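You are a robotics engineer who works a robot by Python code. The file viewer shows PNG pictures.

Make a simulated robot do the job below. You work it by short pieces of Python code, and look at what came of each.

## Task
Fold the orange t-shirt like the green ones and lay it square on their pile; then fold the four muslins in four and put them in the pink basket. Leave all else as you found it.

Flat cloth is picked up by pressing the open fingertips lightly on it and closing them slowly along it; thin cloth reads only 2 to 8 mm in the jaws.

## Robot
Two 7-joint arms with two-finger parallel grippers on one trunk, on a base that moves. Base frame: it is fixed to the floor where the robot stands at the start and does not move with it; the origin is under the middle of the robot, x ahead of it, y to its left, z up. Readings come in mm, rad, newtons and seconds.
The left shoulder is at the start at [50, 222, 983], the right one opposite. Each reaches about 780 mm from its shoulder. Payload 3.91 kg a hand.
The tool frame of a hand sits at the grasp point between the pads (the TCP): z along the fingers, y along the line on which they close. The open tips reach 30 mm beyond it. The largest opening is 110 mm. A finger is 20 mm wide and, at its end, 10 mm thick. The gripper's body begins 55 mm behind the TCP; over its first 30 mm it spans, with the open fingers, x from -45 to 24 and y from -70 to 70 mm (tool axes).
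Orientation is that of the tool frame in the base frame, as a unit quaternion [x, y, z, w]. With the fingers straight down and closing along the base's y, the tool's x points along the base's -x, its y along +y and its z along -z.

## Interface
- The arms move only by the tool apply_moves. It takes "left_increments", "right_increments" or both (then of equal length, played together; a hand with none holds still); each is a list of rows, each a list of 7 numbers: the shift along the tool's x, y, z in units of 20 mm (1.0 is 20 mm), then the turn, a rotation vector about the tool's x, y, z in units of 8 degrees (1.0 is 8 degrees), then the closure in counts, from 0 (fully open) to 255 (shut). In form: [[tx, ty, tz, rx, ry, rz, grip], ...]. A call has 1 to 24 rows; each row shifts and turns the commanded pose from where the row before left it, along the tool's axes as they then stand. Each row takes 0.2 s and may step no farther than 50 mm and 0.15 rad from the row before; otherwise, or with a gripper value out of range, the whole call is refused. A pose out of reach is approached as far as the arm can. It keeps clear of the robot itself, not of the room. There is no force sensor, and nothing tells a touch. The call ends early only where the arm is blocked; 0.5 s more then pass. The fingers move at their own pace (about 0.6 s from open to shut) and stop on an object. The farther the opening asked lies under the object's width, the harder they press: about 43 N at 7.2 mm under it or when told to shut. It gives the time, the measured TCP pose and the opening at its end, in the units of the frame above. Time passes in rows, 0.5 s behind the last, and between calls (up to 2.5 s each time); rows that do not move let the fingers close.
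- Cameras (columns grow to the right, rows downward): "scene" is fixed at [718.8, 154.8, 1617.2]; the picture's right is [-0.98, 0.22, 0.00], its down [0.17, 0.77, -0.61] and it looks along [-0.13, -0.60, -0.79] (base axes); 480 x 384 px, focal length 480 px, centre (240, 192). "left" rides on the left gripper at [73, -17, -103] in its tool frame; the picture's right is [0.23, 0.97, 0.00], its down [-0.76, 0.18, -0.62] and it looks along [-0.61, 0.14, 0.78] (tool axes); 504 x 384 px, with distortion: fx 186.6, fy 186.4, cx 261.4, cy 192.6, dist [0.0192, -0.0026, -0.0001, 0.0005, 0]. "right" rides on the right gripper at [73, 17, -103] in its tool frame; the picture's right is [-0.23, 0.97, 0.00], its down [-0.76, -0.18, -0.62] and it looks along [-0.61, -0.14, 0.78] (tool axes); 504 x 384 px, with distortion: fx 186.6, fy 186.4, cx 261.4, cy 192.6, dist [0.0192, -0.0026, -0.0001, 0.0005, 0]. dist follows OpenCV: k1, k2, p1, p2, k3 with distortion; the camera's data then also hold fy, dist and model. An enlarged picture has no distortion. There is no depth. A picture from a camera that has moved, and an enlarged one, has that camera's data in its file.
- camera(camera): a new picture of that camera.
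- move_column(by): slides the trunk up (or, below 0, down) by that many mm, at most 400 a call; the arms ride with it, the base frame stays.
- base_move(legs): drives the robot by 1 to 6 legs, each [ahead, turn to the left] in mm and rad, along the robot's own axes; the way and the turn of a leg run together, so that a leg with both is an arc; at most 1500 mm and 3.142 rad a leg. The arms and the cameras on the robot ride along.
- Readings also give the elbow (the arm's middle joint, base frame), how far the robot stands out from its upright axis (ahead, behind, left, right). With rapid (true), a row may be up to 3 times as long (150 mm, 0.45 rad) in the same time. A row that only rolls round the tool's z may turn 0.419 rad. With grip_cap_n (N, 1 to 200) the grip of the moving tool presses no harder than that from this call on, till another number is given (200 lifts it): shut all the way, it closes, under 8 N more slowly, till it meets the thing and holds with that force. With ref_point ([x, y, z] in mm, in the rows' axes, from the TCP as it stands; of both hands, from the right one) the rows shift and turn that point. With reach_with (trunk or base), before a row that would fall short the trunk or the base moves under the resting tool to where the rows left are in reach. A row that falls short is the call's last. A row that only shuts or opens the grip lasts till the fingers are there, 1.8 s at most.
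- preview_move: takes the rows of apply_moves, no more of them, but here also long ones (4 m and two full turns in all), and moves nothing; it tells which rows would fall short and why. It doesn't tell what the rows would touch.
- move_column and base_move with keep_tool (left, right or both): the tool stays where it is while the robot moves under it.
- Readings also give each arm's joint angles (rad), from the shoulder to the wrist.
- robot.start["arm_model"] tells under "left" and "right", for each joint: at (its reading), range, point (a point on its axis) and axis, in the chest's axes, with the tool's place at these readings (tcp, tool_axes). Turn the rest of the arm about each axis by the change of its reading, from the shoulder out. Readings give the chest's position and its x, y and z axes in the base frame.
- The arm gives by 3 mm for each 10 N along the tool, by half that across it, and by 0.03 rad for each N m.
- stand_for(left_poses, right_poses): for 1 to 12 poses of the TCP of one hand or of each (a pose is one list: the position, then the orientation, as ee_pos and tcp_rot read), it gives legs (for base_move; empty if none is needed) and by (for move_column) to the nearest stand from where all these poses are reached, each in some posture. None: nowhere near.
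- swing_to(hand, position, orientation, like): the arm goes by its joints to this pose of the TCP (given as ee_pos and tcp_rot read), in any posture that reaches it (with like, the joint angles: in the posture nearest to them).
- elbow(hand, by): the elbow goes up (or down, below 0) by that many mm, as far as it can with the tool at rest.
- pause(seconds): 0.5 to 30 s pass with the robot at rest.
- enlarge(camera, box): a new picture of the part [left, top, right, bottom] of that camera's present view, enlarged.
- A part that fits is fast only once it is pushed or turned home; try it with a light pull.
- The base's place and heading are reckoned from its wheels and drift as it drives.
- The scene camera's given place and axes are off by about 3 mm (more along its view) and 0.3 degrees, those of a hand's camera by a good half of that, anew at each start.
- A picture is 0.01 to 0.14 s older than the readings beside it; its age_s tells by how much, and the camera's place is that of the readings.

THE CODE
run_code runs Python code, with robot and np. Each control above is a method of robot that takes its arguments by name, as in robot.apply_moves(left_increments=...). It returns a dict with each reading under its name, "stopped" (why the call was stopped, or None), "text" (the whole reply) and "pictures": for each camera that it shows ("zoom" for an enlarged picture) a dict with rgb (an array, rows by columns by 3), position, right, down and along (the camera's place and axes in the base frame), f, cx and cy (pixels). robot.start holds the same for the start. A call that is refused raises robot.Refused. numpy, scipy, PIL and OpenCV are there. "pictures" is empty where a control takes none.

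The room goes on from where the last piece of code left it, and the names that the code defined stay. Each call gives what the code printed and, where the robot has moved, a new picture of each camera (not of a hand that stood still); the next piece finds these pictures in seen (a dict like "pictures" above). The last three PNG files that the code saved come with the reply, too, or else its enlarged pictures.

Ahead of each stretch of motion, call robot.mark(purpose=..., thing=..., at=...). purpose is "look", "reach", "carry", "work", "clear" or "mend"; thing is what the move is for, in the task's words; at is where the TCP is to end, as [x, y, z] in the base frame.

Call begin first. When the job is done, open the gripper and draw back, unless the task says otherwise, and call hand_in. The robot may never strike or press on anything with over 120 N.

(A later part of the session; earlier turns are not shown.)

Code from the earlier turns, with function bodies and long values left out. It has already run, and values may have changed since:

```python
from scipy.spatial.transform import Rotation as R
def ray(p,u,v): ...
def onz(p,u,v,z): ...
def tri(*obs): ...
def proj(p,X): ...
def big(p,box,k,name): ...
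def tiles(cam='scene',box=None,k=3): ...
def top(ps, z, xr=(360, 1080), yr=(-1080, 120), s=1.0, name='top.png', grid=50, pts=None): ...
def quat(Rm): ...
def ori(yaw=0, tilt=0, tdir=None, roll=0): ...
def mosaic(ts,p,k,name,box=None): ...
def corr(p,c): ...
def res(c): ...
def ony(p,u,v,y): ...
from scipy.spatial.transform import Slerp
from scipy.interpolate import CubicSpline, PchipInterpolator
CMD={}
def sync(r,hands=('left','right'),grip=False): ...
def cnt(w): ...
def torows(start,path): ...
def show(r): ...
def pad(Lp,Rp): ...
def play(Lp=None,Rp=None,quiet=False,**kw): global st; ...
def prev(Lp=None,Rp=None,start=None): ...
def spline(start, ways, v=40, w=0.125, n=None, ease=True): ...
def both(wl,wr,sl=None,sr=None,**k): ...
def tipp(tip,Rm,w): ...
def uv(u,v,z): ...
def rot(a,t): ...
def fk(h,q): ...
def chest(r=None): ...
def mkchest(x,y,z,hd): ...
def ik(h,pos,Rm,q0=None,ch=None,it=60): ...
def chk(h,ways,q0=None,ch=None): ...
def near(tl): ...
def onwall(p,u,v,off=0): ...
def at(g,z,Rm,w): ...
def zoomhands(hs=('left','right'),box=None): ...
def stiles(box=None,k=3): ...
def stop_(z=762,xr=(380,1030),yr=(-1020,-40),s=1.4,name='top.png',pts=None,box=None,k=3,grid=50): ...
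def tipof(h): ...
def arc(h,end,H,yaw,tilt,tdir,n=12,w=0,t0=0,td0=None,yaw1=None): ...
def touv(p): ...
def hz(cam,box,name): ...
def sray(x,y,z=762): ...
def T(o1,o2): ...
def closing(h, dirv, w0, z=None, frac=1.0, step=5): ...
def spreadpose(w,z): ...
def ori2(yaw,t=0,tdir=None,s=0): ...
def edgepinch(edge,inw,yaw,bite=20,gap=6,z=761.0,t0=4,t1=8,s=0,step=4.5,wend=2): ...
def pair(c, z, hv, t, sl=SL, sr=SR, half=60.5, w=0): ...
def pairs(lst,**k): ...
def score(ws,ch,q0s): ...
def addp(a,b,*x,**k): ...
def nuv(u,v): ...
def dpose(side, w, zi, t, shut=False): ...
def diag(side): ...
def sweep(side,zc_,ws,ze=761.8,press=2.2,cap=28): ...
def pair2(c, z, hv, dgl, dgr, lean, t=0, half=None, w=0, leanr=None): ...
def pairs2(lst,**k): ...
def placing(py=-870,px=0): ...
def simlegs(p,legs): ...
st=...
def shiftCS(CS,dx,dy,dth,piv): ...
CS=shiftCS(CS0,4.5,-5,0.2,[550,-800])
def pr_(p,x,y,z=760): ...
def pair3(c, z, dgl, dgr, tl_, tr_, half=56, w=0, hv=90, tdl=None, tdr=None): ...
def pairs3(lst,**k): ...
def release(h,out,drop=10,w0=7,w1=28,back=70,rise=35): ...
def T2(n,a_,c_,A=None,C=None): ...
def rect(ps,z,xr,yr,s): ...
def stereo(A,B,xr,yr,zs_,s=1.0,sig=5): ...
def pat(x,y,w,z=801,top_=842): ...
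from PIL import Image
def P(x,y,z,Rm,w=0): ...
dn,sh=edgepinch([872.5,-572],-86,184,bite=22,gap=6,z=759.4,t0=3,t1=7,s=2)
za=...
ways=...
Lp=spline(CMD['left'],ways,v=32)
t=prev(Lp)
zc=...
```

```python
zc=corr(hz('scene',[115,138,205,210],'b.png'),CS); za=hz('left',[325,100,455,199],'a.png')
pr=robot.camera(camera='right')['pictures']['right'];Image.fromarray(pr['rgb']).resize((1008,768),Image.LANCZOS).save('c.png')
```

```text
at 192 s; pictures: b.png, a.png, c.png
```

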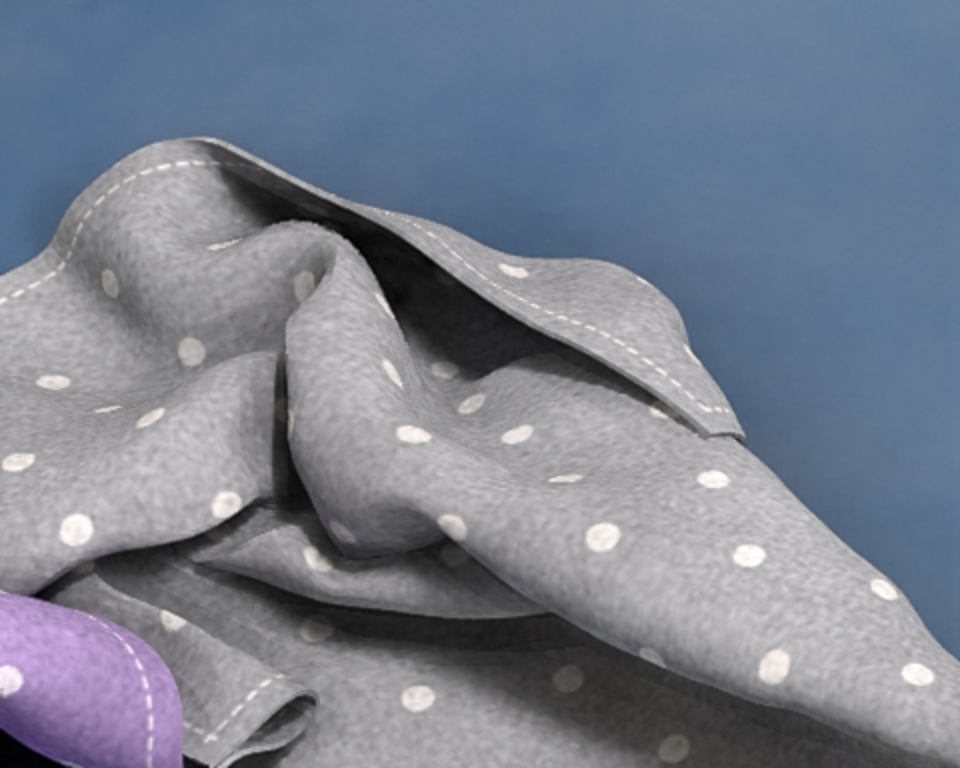

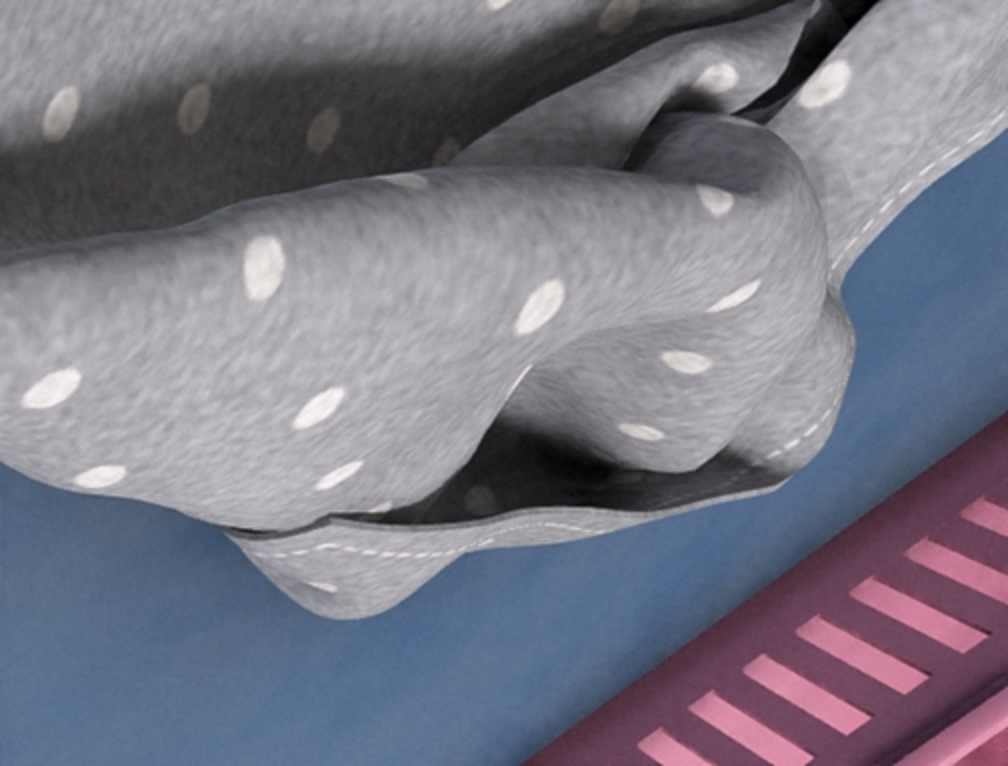

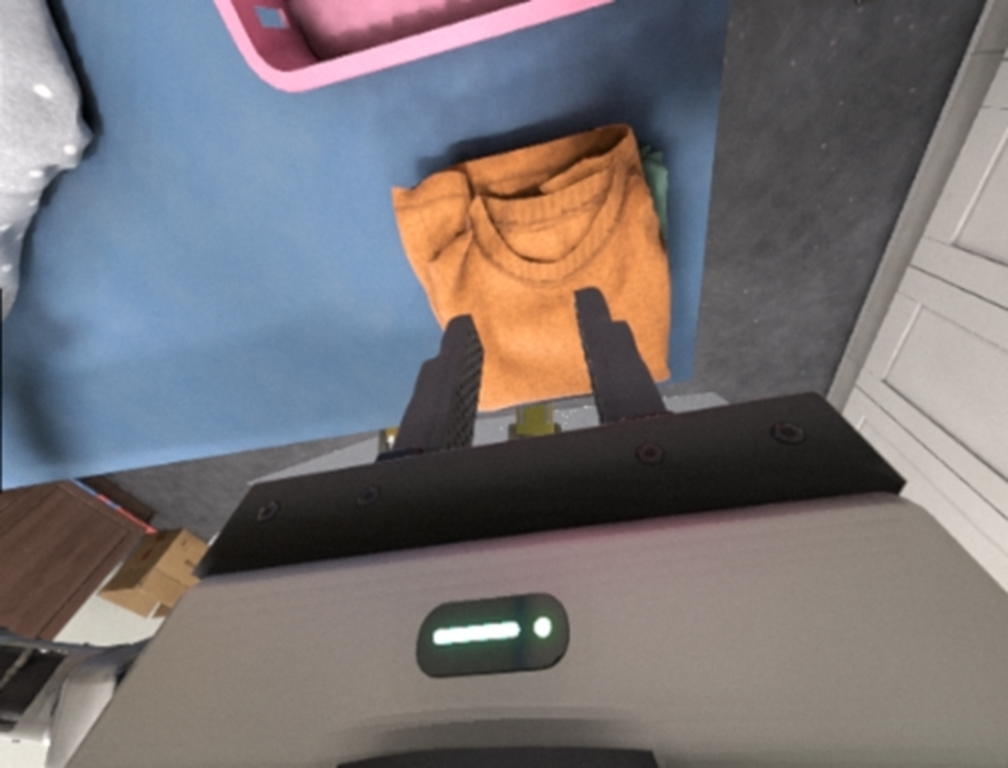

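```python
T2('B',(330,516),(706,436),za,zc)
ways=[P(650,-440,890,ori(220,28,-45)),P(690,-500,1020,ori(222,40,-45)),P(700,-540,1150,ori(225,50,-45))]
chk('left',ways,st['left_joint angles'])
Lp=spline(CMD['left'],ways,v=40)
t=prev(Lp);print(len(Lp),t)
if 'short' not in t:
    robot.mark(purpose='work',thing='grey muslin',at=[float(v) for v in Lp[-1][0]])
    play(Lp)
    zc=corr(hz('scene',[60,20,290,204],'b.png'),CS)
    pr=robot.camera(camera='right')['pictures']['right'];Image.fromarray(pr['rgb']).resize((1008,768),Image.LANCZOS).save('c.png')
```

```text
B [ 703.8 -527.2  794.1] [0.7, 0.7]
  l [ 640. -430.  916.] e0 a0 [2.15, 1.59, -1.75, 2.2, -1.38, 1.4, 1.56] [ 386. -172.  989.]
  l [ 676. -486. 1043.] e0 a0 [2.2, 1.31, -1.53, 1.99, -1.27, 1.4, 1.72] [ 443. -200. 1041.]
  l [ 684. -524. 1169.] e0 a0 [2.3, 1.07, -1.38, 1.72, -1.24, 1.45, 1.83] [ 476. -239. 1093.]
11 every row is in reach
left [ 683.1 -523.9 1168. ] err [-0.6 -0.2 -1.3] ang 0.1 w 1.1 q [2.6, 1.08, -1.77, 1.73, -1.11, 1.31, 1.78] elb [446.0, -232.0, 1118.0]
right [ 600.7 -859.6  970. ] err [0.7 0.4 0. ] ang 0.2 w 39.7 q [2.24, 0.49, -1.88, 1.64, -0.99, 1.58, 0.84] elb [396.1, -1062.0, 1148.0]
t 194.4 chest [210.9, -665.9, 984.4] stopped None
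at 195 s; pictures: scene, left, b.png, c.png
```

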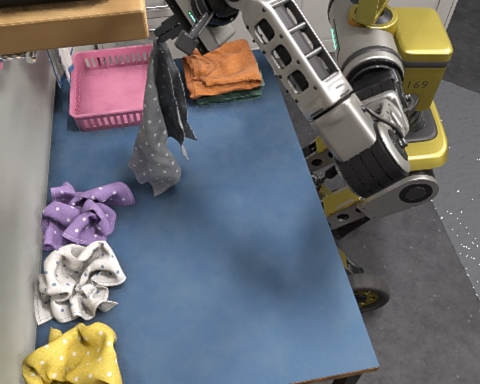

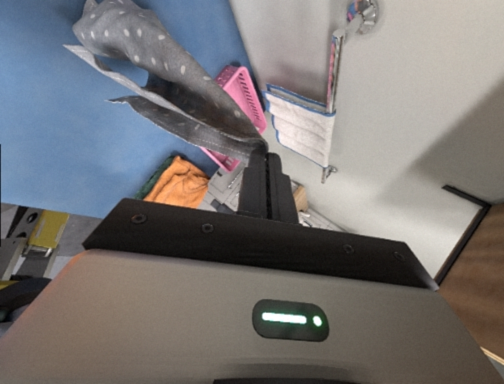

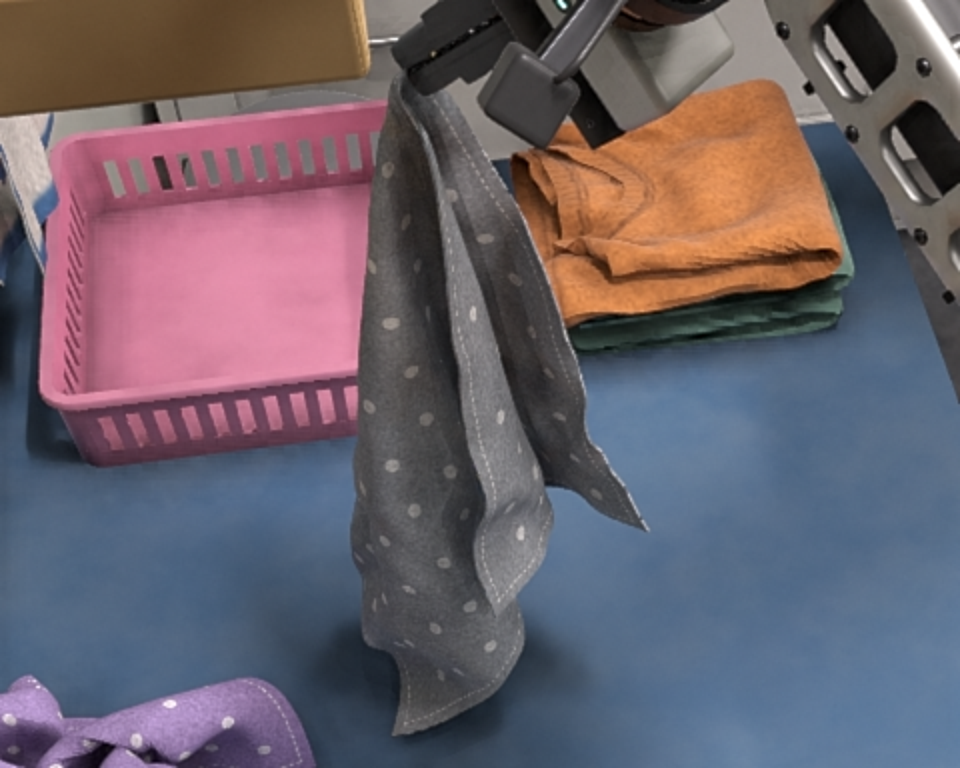

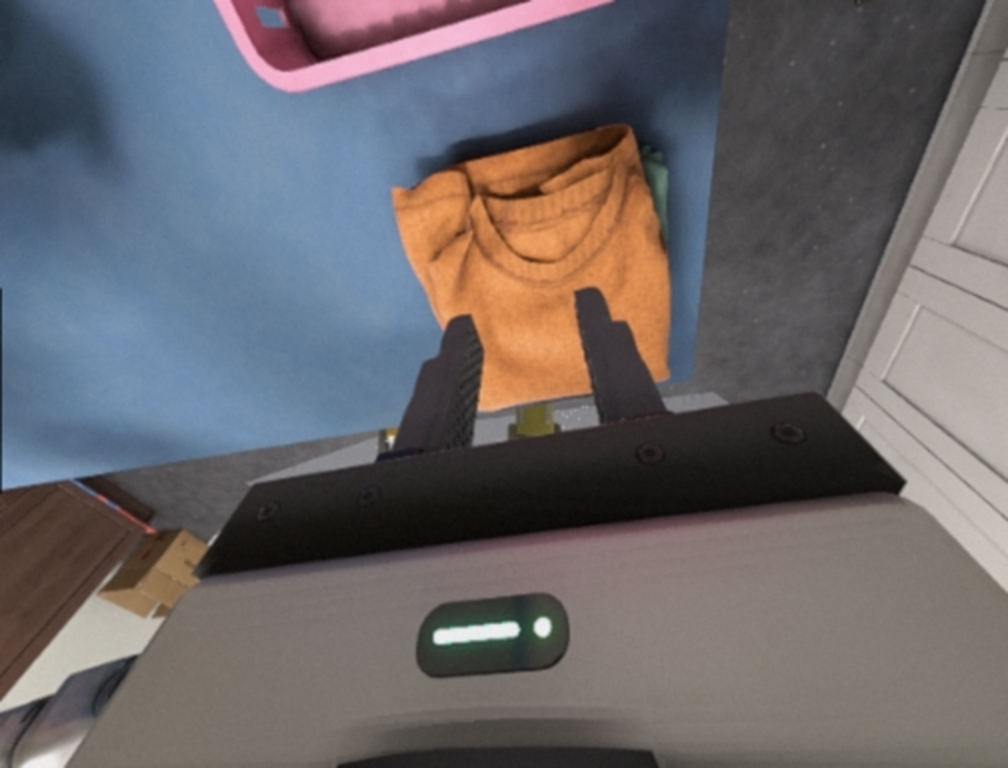

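```python
zc=corr(hz('scene',[140,85,230,175],'b.png'),CS); za=hz('left',[50,20,210,142],'a.png')
```

```text
at 197 s; pictures: b.png, a.png
```

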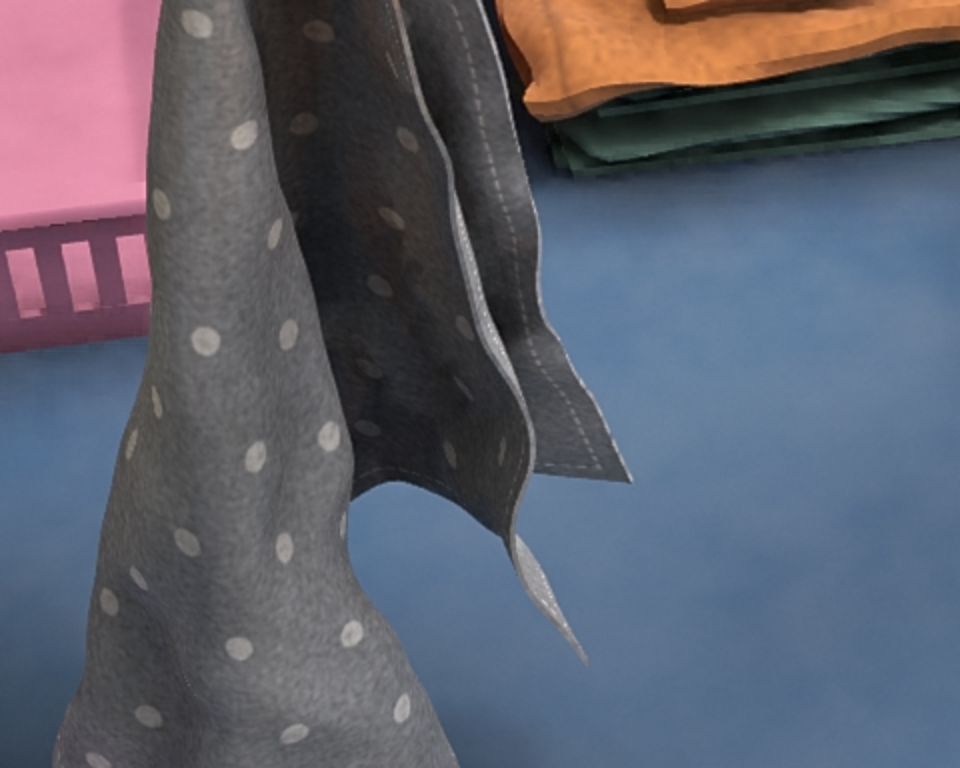

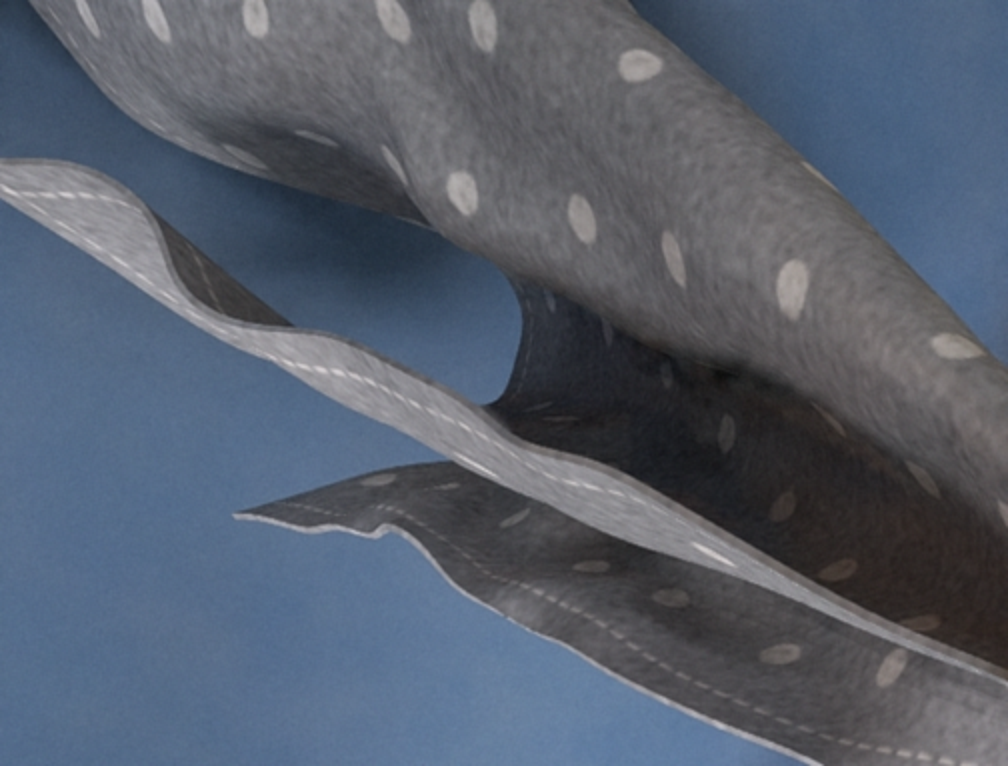

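```python
Bp=T2('B',(233,516),(632,483),za,zc);T2('kink',(385,528),(545,320),za,zc);T2('D',(-15,178),(589,668),za,zc)
print(np.linalg.norm(Bp-tipof('left')))
zc2=corr(hz('scene',[140,85,230,175],'b.png'),CS); za2=hz('left',[50,20,210,142],'a.png')
```

```text
B [ 644.5 -539.2  888.9] [2.9, 2.9]
kink [ 662.7 -529.9  955.9] [2.4, 2.4]
D [ 666.9 -488.3  882.2] [0.2, 0.2]
266.88962959598337
at 198 s; pictures: b.png, a.png
```

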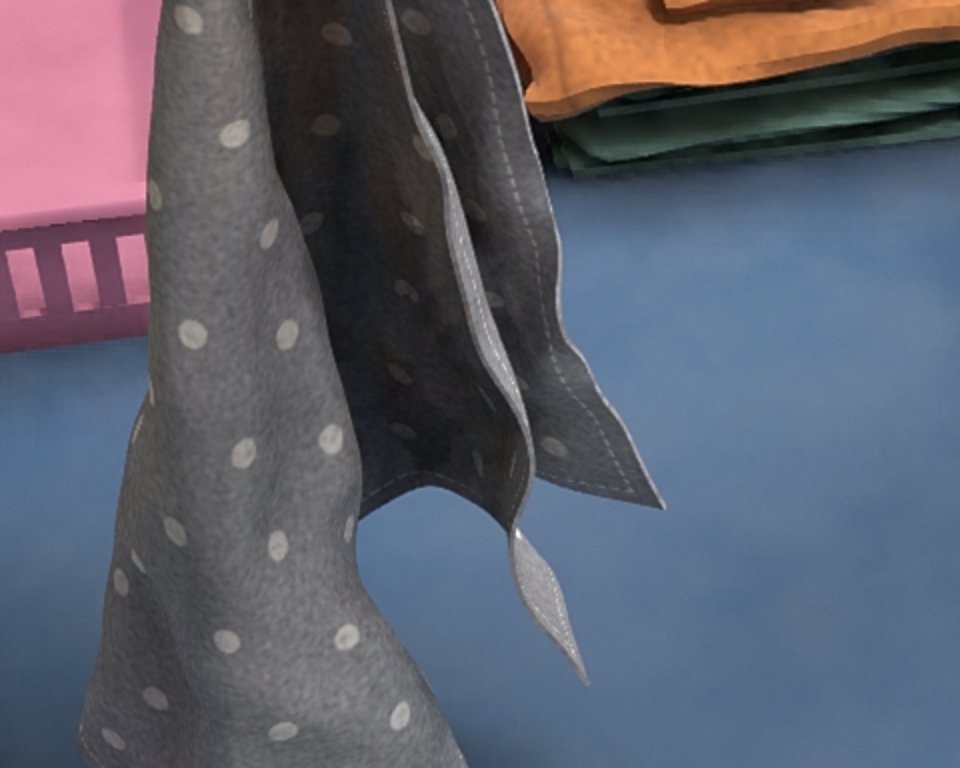

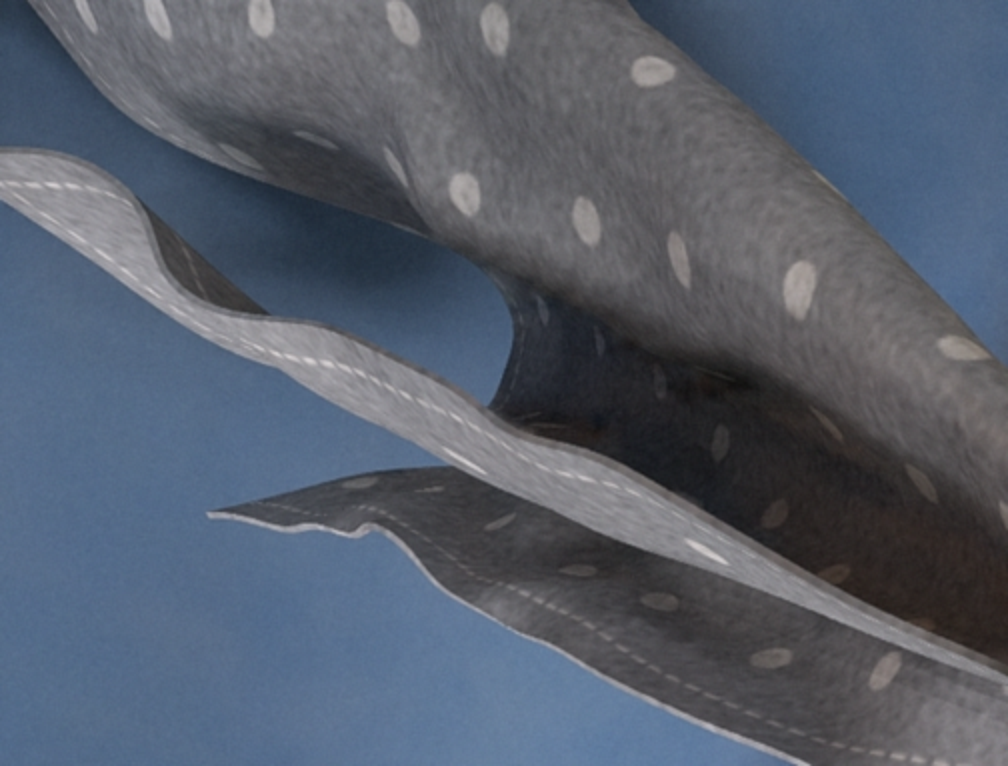

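```python
Bp=T2('B',(208,514),(666,510),za2,zc2);k_=T2('kink',(368,526),(565,338),za2,zc2);d_=T2('dot',(360,483),(553,447),za2,zc2)
n_=np.cross(k_-Bp,d_-Bp);n_/=np.linalg.norm(n_);print(n_,np.degrees(np.arctan2(n_[1],n_[0])))
for tip in ([660,-538,902],[660,-600,902],[660,-640,902]):
  for hd_,tl_ in ((0,60),(15,60),(30,60),(45,60),(15,45),(30,45)):
    w=tipp(tip,ori(-180+hd_,tl_,hd_),40);q,e,a,el=ik('right',w[0],w[1],st['right_joint angles'],it=100);print(tip,hd_,tl_,'e%.0f a%.0f'%(e,a),np.round(q,2).tolist(),np.round(el))
```

```text
B [ 638.7 -541.3  875.3] [0.8, 0.8]
kink [ 659.7 -531.2  948.1] [1.2, 1.2]
dot [ 663.9 -549.2  894.8] [1.0, 1.0]
[ 0.5  0.9 -0.3] 61.47484426746828
[660, -538, 902] 0 60 e3 a0 [1.97, -0.39, -1.71, 1.58, -2.23, 1.52, 1.87] [ 482. -818. 1086.]
[660, -538, 902] 15 60 e0 a0 [2.0, -0.24, -1.75, 1.75, -2.3, 1.27, 1.79] [ 485. -862. 1100.]
[660, -538, 902] 30 60 e0 a0 [1.97, -0.08, -1.77, 1.84, -2.38, 1.01, 1.63] [ 488. -910. 1095.]
[660, -538, 902] 45 60 e0 a0 [1.84, 0.06, -1.71, 1.85, -2.35, 0.76, 1.28] [ 493. -955. 1062.]
[660, -538, 902] 15 45 e0 a0 [2.04, -0.24, -1.69, 1.58, -1.91, 1.2, 1.51] [ 480. -860. 1111.]
[660, -538, 902] 30 45 e0 a0 [2.02, -0.12, -1.71, 1.66, -1.89, 0.99, 1.27] [ 482. -896. 1110.]
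[660, -600, 902] 0 60 e0 a0 [2.08, -0.22, -1.79, 1.82, -2.19, 1.44, 1.97] [ 476. -868. 1119.]
[660, -600, 902] 15 60 e0 a0 [2.06, -0.05, -1.82, 1.95, -2.32, 1.21, 1.85] [ 476. -917. 1120.]
[660, -600, 902] 30 60 e0 a0 [1.95, 0.13, -1.79, 2.01, -2.42, 0.98, 1.6] [ 479. -972. 1091.]
[660, -600, 902] 45 60 e0 a0 [1.8, 0.28, -1.69, 1.99, -2.33, 0.75, 1.17] [  476. -1017.  1048.]
[660, -600, 902] 15 45 e0 a0 [2.1, -0.05, -1.75, 1.79, -1.91, 1.13, 1.54] [ 471. -917. 1130.]
[660, -600, 902] 30 45 e0 a0 [2.05, 0.08, -1.75, 1.83, -1.9, 0.94, 1.26] [ 471. -955. 1119.]
[660, -640, 902] 0 60 e0 a0 [2.12, -0.1, -1.84, 1.95, -2.2, 1.4, 2.01] [ 470. -902. 1133.]
[660, -640, 902] 15 60 e0 a0 [2.07, 0.08, -1.85, 2.06, -2.36, 1.19, 1.84] [ 469. -956. 1122.]
[660, -640, 902] 30 60 e0 a0 [1.91, 0.28, -1.77, 2.1, -2.44, 0.97, 1.52] [  468. -1015.  1078.]
[660, -640, 902] 45 60 e0 a0 [1.77, 0.42, -1.67, 2.06, -2.28, 0.72, 1.07] [  457. -1054.  1039.]
[660, -640, 902] 15 45 e0 a0 [2.11, 0.08, -1.78, 1.9, -1.92, 1.1, 1.53] [ 462. -954. 1134.]
[660, -640, 902] 30 45 e0 a0 [2.04, 0.21, -1.76, 1.93, -1.91, 0.93, 1.22] [ 461. -993. 1115.]
at 198 s; pictures: none, as the robot has not moved
```

```python
Rg=ori(-167,60,13);tg=np.array([665,-547,896.])
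pre=tipp(tg-50*Rg[:,2],Rg,50)
Rp=spline(CMD['right'],[P(590,-700,945,ori(-172,32,10),46),pre],v=42)
t=prev(None,Rp);print(len(Rp),t)
if 'short' not in t:
    robot.mark(purpose='reach',thing='grey muslin',at=[float(v) for v in tg-30*Rg[:,2]])
    play(None,Rp)
```

```text
10 every row is in reach
left [ 683.2 -523.7 1167.6] err [-0.5  0.  -1.7] ang 0.1 w 1.1 q [2.6, 1.08, -1.77, 1.73, -1.11, 1.31, 1.78] elb [446.0, -232.0, 1117.0]
right [ 597.7 -561.9  935.9] err [ 0.2  0.7 -0.1] ang 0.2 w 49.7 q [2.46, -0.28, -1.88, 1.89, -2.03, 1.04, 2.08] elb [410.0, -833.0, 1198.0]
t 200.3 chest [210.9, -665.9, 983.8] stopped None
at 200 s; pictures: scene, right
```

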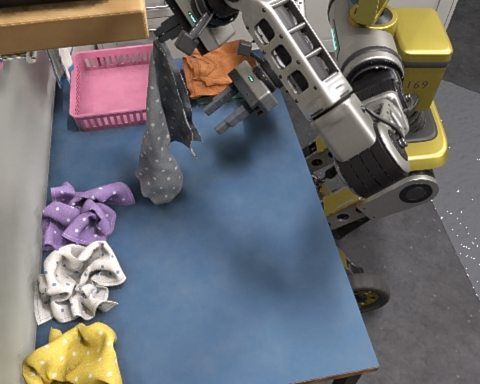

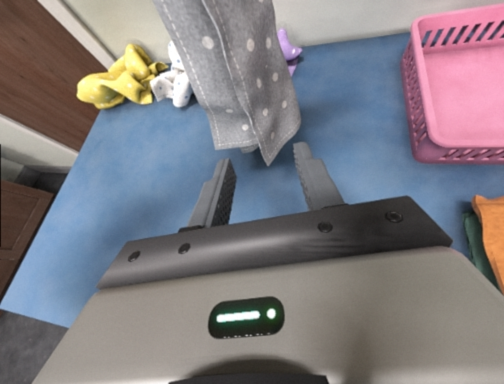

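```python
zc=corr(hz('scene',[150,85,240,175],'b.png'),CS); za=hz('right',[165,60,345,197],'a.png'); zl=hz('left',[30,20,210,157],'c.png')
```

```text
at 201 s; pictures: b.png, a.png, c.png
```

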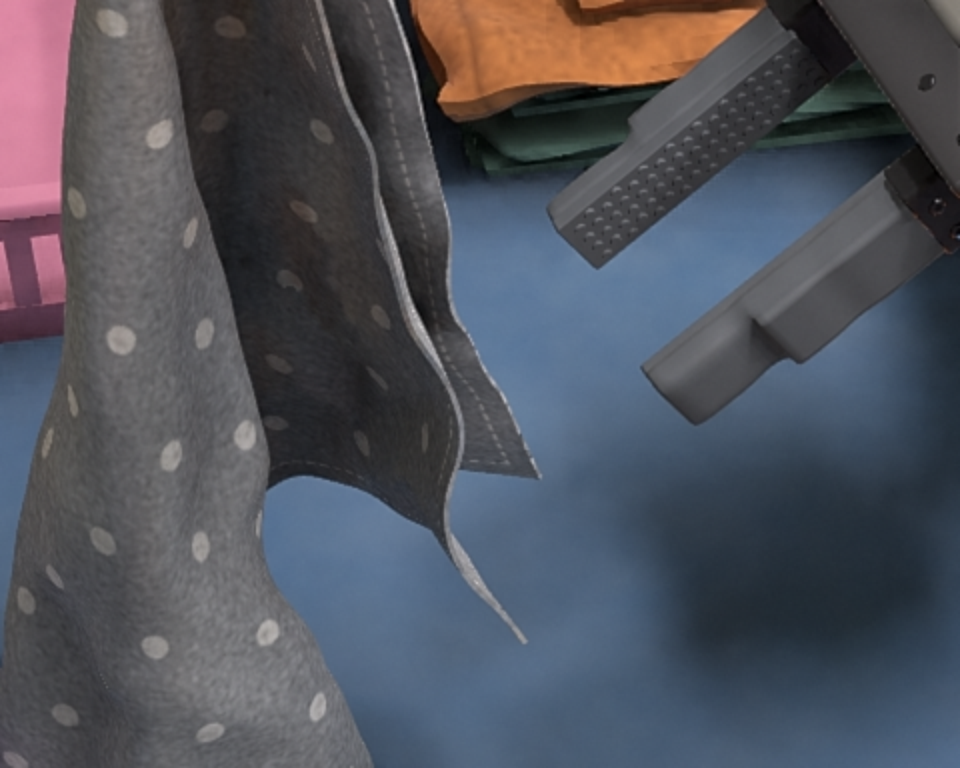

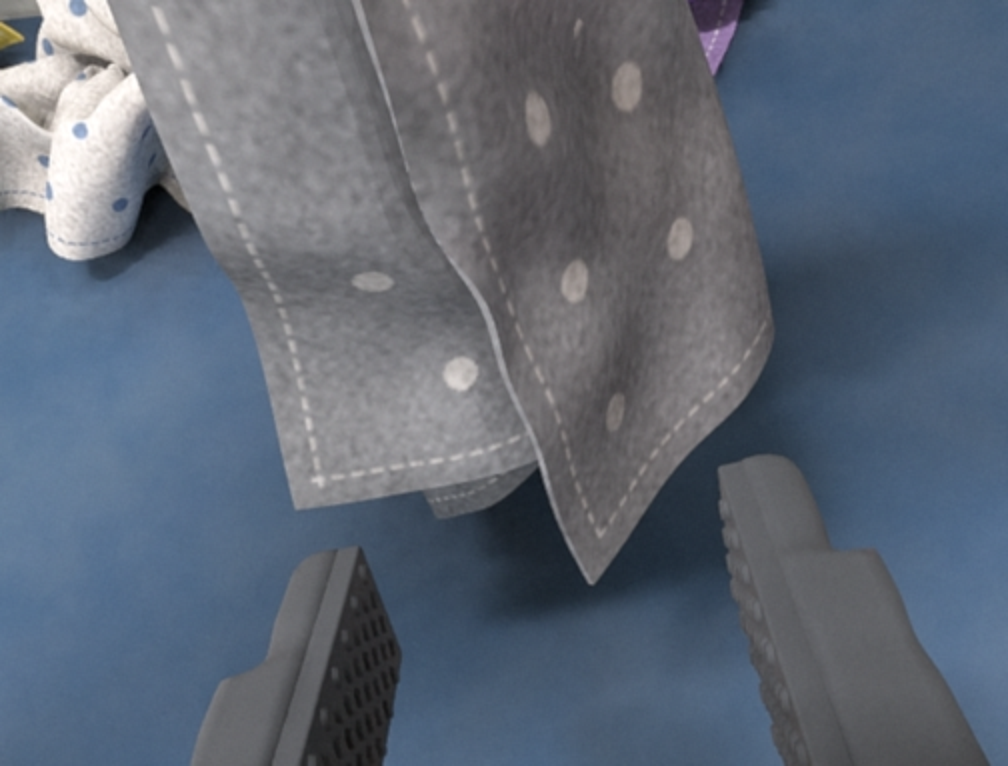

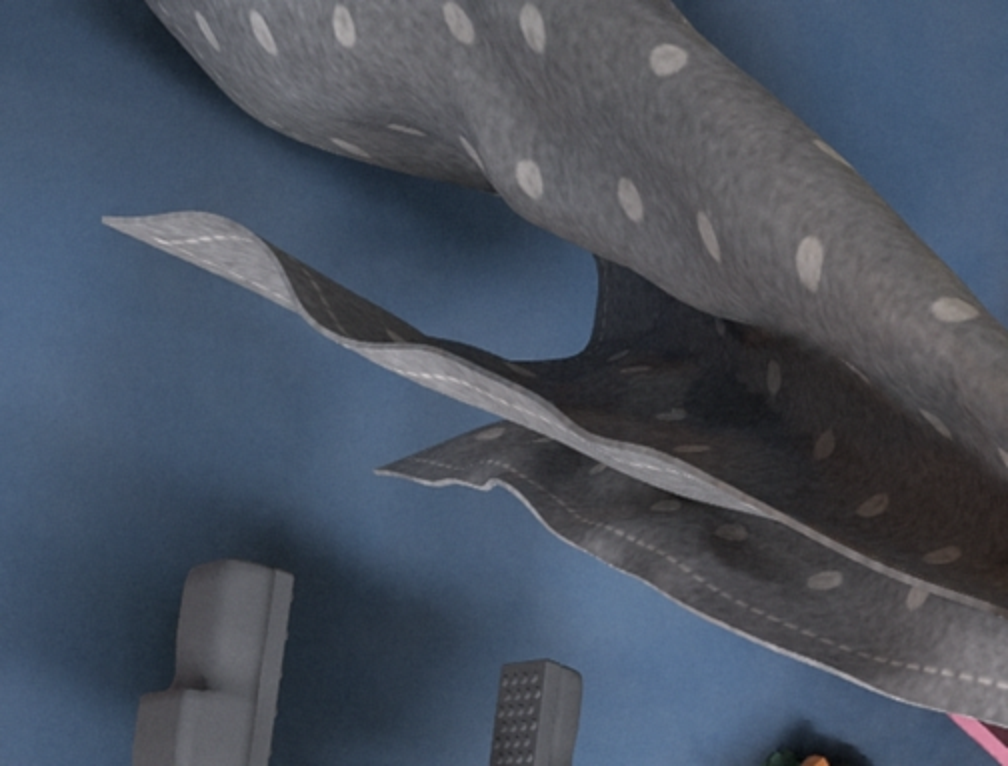

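```python
def T3(n,*o):
    p,e=tri(*[(c,u/2,v/2) for c,(u,v) in o]);print(n,p,e);return p
Bp=T3('B',(za,(591,585)),(zc,(541,478)),(zl,(373,472)));Dp=T3('D',(za,(296,509)),(zc,(526,643)),(zl,(102,219)))
T3('kink',(za,(432,240)),(zc,(455,308)),(zl,(495,483)));T3('dot',(za,(616,412)),(zl,(490,434)));T3('Ddot',(za,(460,373)),(zc,(425,437)))
print(np.linalg.norm(Bp-tipof('left')),np.linalg.norm(Dp-tipof('left')))
```

```text
B [ 646.  -554.5  874.4] [0.7, 1.1, 0.6]
D [ 659.  -494.   882.5] [0.7, 1.4, 0.7]
kink [ 663.1 -542.3  945.4] [2.3, 2.6, 0.4]
dot [ 670.9 -559.4  893.1] [0.2, 0.2]
Ddot [ 672.2 -536.2  909.8] [4.4, 4.4]
281.1685781877604 274.5304891162371
at 201 s; pictures: none, as the robot has not moved
```

```python
Rg=ori(-170,60,10);tg=np.array([669,-555,888.])
Rp=spline(CMD['right'],[tipp(tg-22*Rg[:,2],Rg,50),tipp(tg,Rg,46)],v=22)+[tipp(tg,Rg,20),tipp(tg,Rg,0),tipp(tg,Rg,0)]
t=prev(None,Rp);print(len(Rp),t)
if 'short' not in t:
    robot.mark(purpose='reach',thing='grey muslin',at=[float(v) for v in tg-30*Rg[:,2]])
    play(None,Rp)
    zc=corr(hz('scene',[150,85,240,175],'b.png'),CS); za=hz('right',[185,90,335,204],'a.png'); zl=hz('left',[30,20,210,157],'c.png')
```

```text
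7 every row is in reach
left [ 683.2 -523.7 1167.5] err [-0.5  0.  -1.8] ang 0.1 w 1.1 q [2.6, 1.08, -1.78, 1.73, -1.11, 1.31, 1.78] elb [446.0, -231.0, 1118.0]
right [ 643.8 -559.   902.6] err [ 0.4  0.5 -0.4] ang 0.2 w 1.9 q [2.21, -0.32, -1.93, 1.74, -2.16, 1.13, 2.0] elb [456.0, -835.0, 1145.0]
t 202.9 chest [210.8, -665.9, 984.7] stopped None
at 203 s; pictures: scene, right, b.png, a.png, c.png
```

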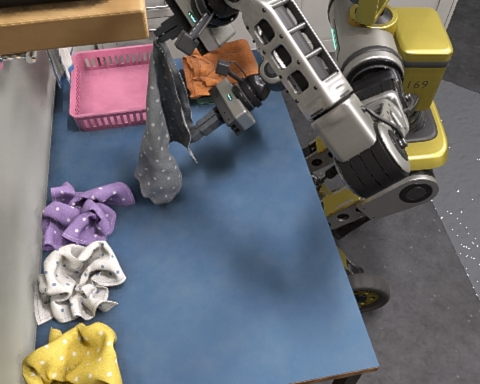

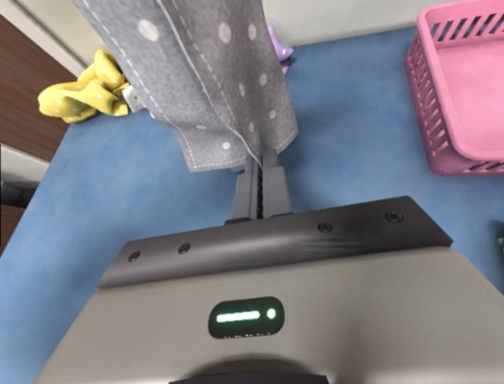

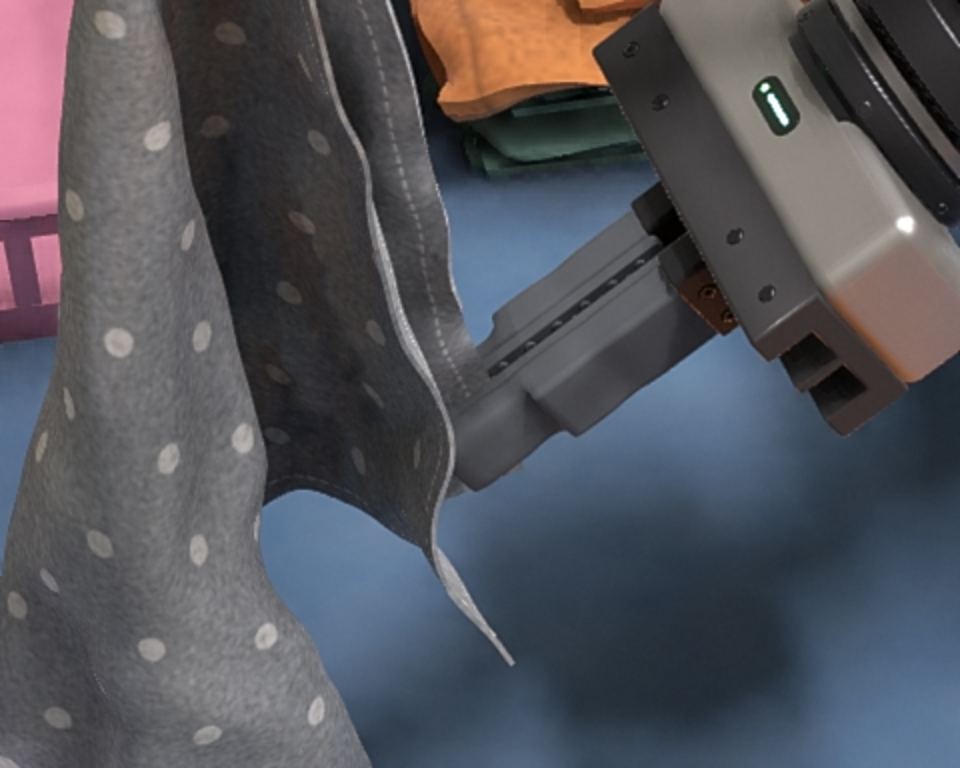

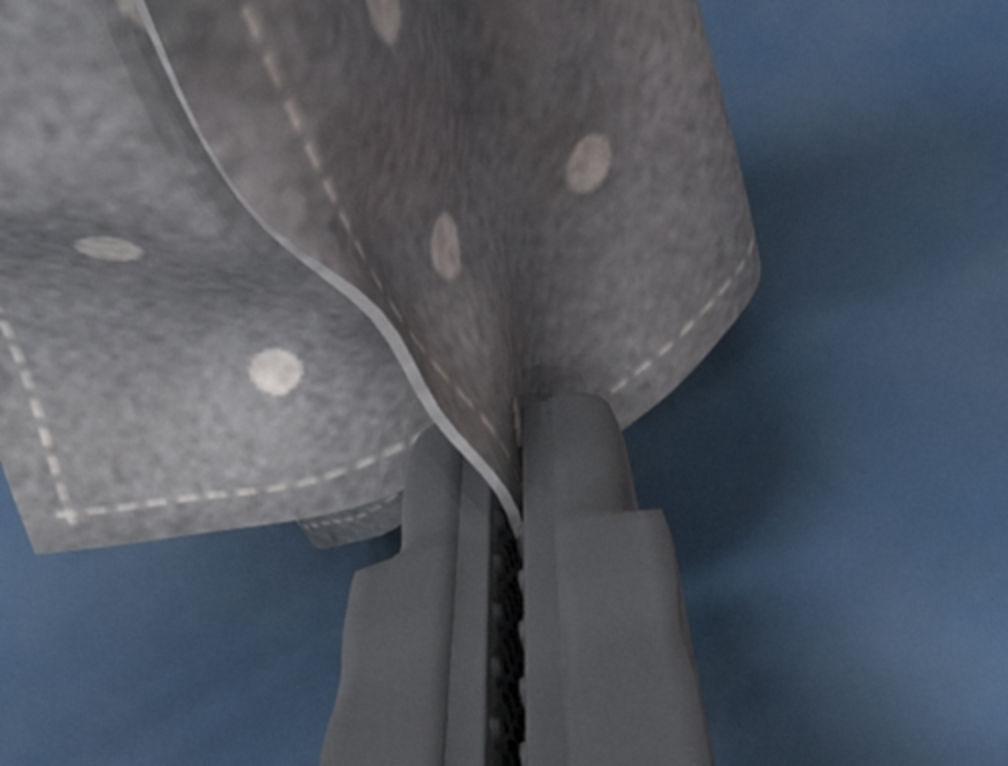

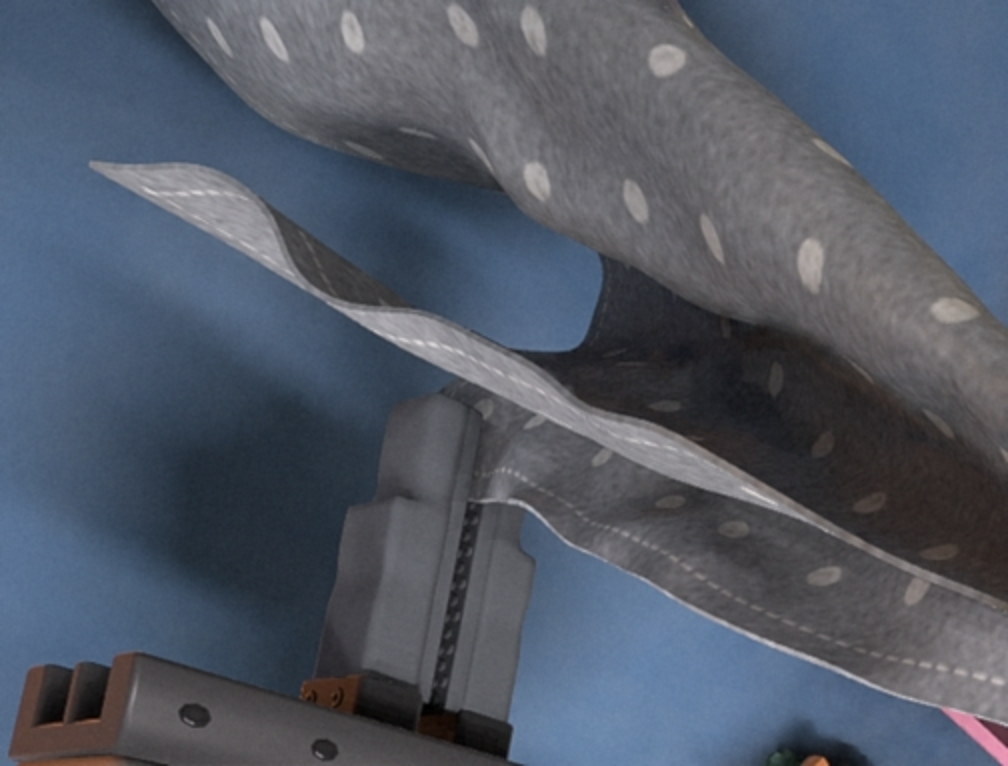

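```python
def rpath(Ra,Rb,f): return Slerp([0,1],R.from_matrix([Ra,Rb]))(f).as_matrix()
tl0,tr0=tipof('left'),tipof('right');c0=(tl0+tr0)/2;v0=tl0-tr0;d0=np.linalg.norm(v0)
c1=np.array([660,-550,1080.]);v1=np.array([0,1.,0]);d1=264
RL1=ori(228,38,-35);RR1=ori(-90,35,0)
wl=[];wr=[]
for f in (0.25,0.5,0.75,1.0):
    v=v0/d0*np.sin((1-f)*np.pi/2)+v1*np.sin(f*np.pi/2);v/=np.linalg.norm(v);d=d0+(d1-d0)*f-8*np.sin(f*np.pi);c=c0+(c1-c0)*f
    wl.append(tipp(c+v*d/2,rpath(CMD['left'][1],RL1,f),0));wr.append(tipp(c-v*d/2,rpath(CMD['right'][1],RR1,f),0))
def duo(wl,wr,n=None,v=35,w=0.11,sl=None,sr=None,ease=True):
    # both hands through paired waypoints with common timing (fingertips interpolated)
    W=[[sl or CMD['left']]+list(wl),[sr or CMD['right']]+list(wr)]
    Tp=[np.array([x[0]+30*x[1][:,2] for x in ws]) for ws in W];Rs=[R.from_matrix(np.array([x[1] for x in ws])) for ws in W];G=[[x[2] for x in ws] for ws in W]
    d=[max(max(np.linalg.norm(Tp[k][i+1]-Tp[k][i])/v,(Rs[k][i].inv()*Rs[k][i+1]).magnitude()/w) for k in (0,1)) for i in range(len(wl))];d=np.maximum(d,0.2)
    s=np.r_[0,np.cumsum(d)];N=n or int(np.ceil(s[-1]))+(1 if ease else 0)
    while True:
        ww=np.ones(N)
        if ease and N>=3: ww[0]=ww[-1]=0.5
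        ss=np.minimum(np.cumsum(ww)/ww.sum()*s[-1],s[-1]);out=[];ok=True
        for k in (0,1):
            f=PchipInterpolator(s,Tp[k],axis=0);sl_=Slerp(s,Rs[k]);o=[tipp(f(x),sl_(x).as_matrix(),float(np.interp(x,s,G[k]))) for x in ss];out.append(o)
            rows=np.array(torows(W[k][0],o));ok&=np.linalg.norm(rows[:,:3],axis=1).max()*20<49 and np.radians(np.linalg.norm(rows[:,3:6],axis=1).max()*8)<0.147
        if ok: return out
        N+=1
def gaps(Lp,Rp): return [round(float(np.linalg.norm(a[0]+30*a[1][:,2]-b[0]-30*b[1][:,2]))) for a,b in zip(Lp,Rp)]
Lp,Rp=duo(wl,wr,v=28);print(gaps(Lp,Rp))
t=prev(Lp,Rp);print(len(Rp),t)
if 'short' not in t:
    robot.mark(purpose='work',thing='grey muslin',at=[float(v) for v in Rp[-1][0]])
    play(Lp,Rp)
```

```text
[262, 259, 258, 259, 258, 257, 256, 256, 257, 258, 258, 259, 260, 263, 264]
15 every row is in reach
left [ 644.4 -407.5 1101.8] err [-0.5 -0.1 -1.8] ang 0.5 w 1.1 q [2.64, 1.38, -1.76, 1.88, -1.2, 1.66, 1.67] elb [409.0, -187.0, 1049.0]
right [ 642.4 -681.3 1103.5] err [-0.4  0.7 -1.1] ang 0.4 w 1.8 q [2.46, 0.06, -1.69, 1.4, -1.23, 1.4, -0.43] elb [397.0, -932.0, 1215.0]
t 206.6 chest [210.8, -665.9, 984.8] stopped None
at 207 s; pictures: scene, right, left
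```

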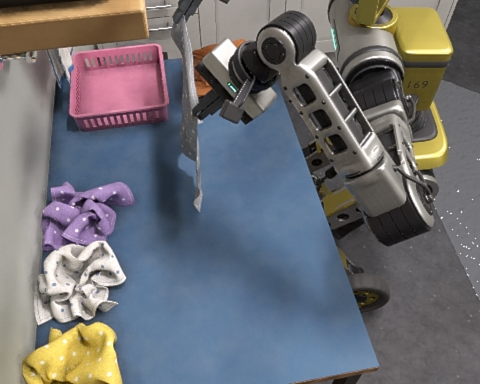

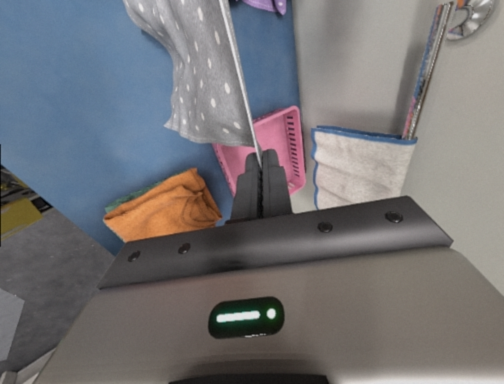

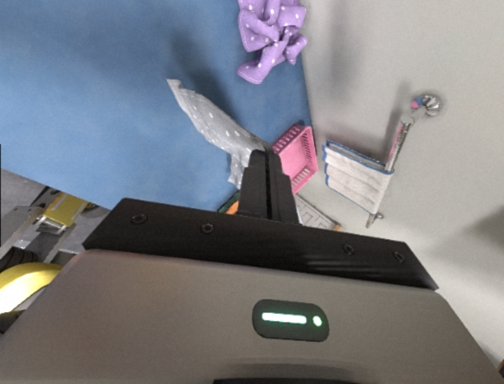

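```python
zc=corr(hz('scene',[100,10,300,230],'b.png'),CS); za=hz('right',[100,0,320,168],'a.png'); zl=hz('left',[140,55,320,192],'c.png')
```

```text
at 209 s; pictures: b.png, a.png, c.png
```

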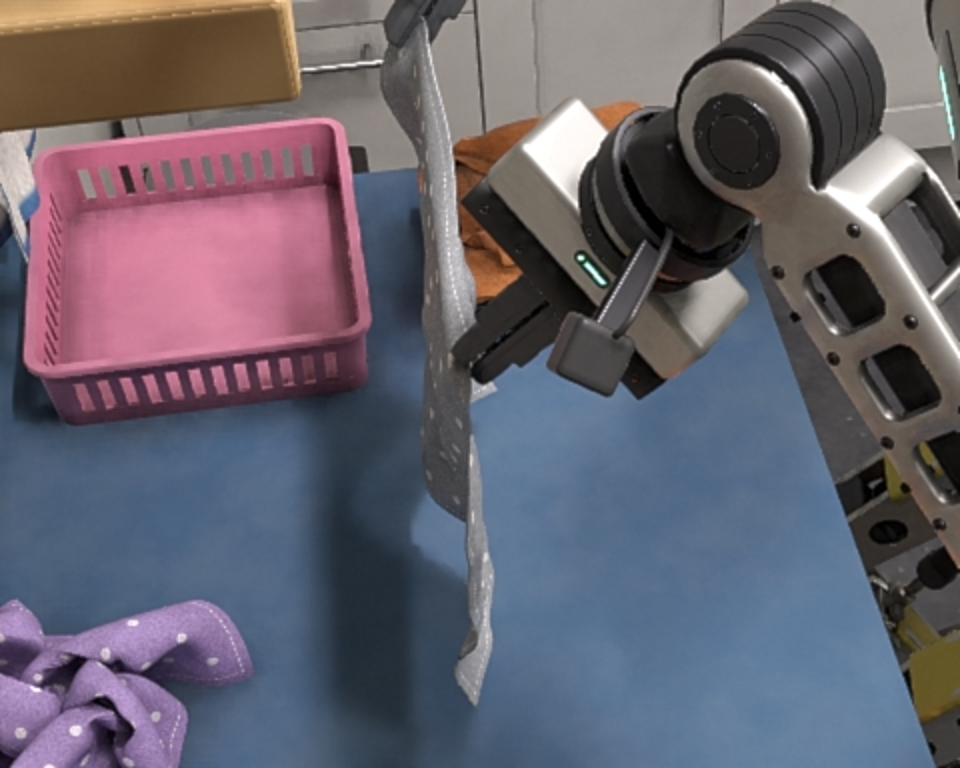

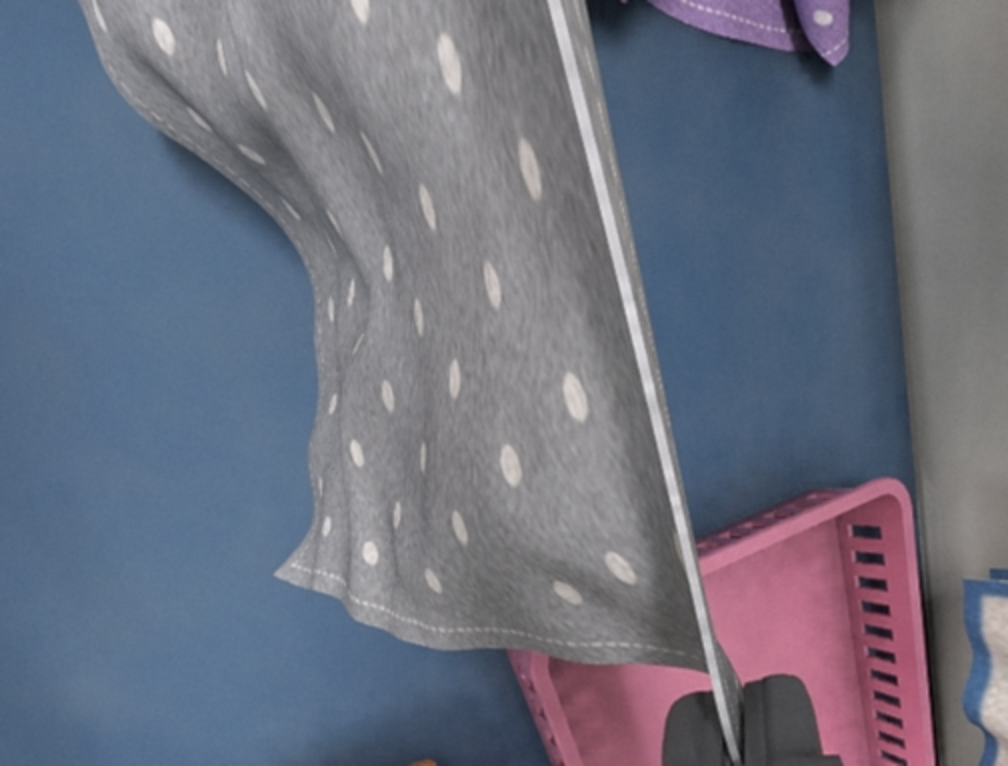

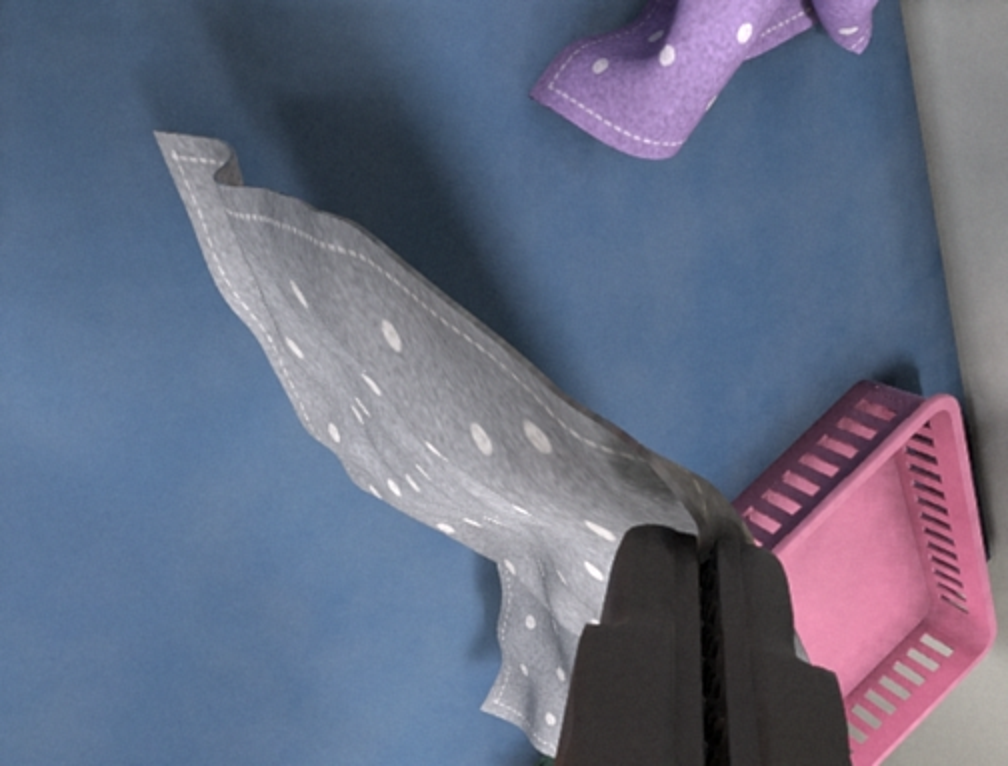

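```python
Cp=T3('C',(za,(274,575)),(zc,(497,390)),(zl,(481,710)));Dp=T3('D',(zc,(474,708)),(zl,(154,131)))
print(np.linalg.norm(Cp-Dp))
```

```text
C [ 623.9 -681.4  806.2] [0.0, 0.3, 0.3]
D [ 680.2 -418.6  808.4] [1.6, 1.6]
268.76857184639834
at 209 s; pictures: none, as the robot has not moved
```

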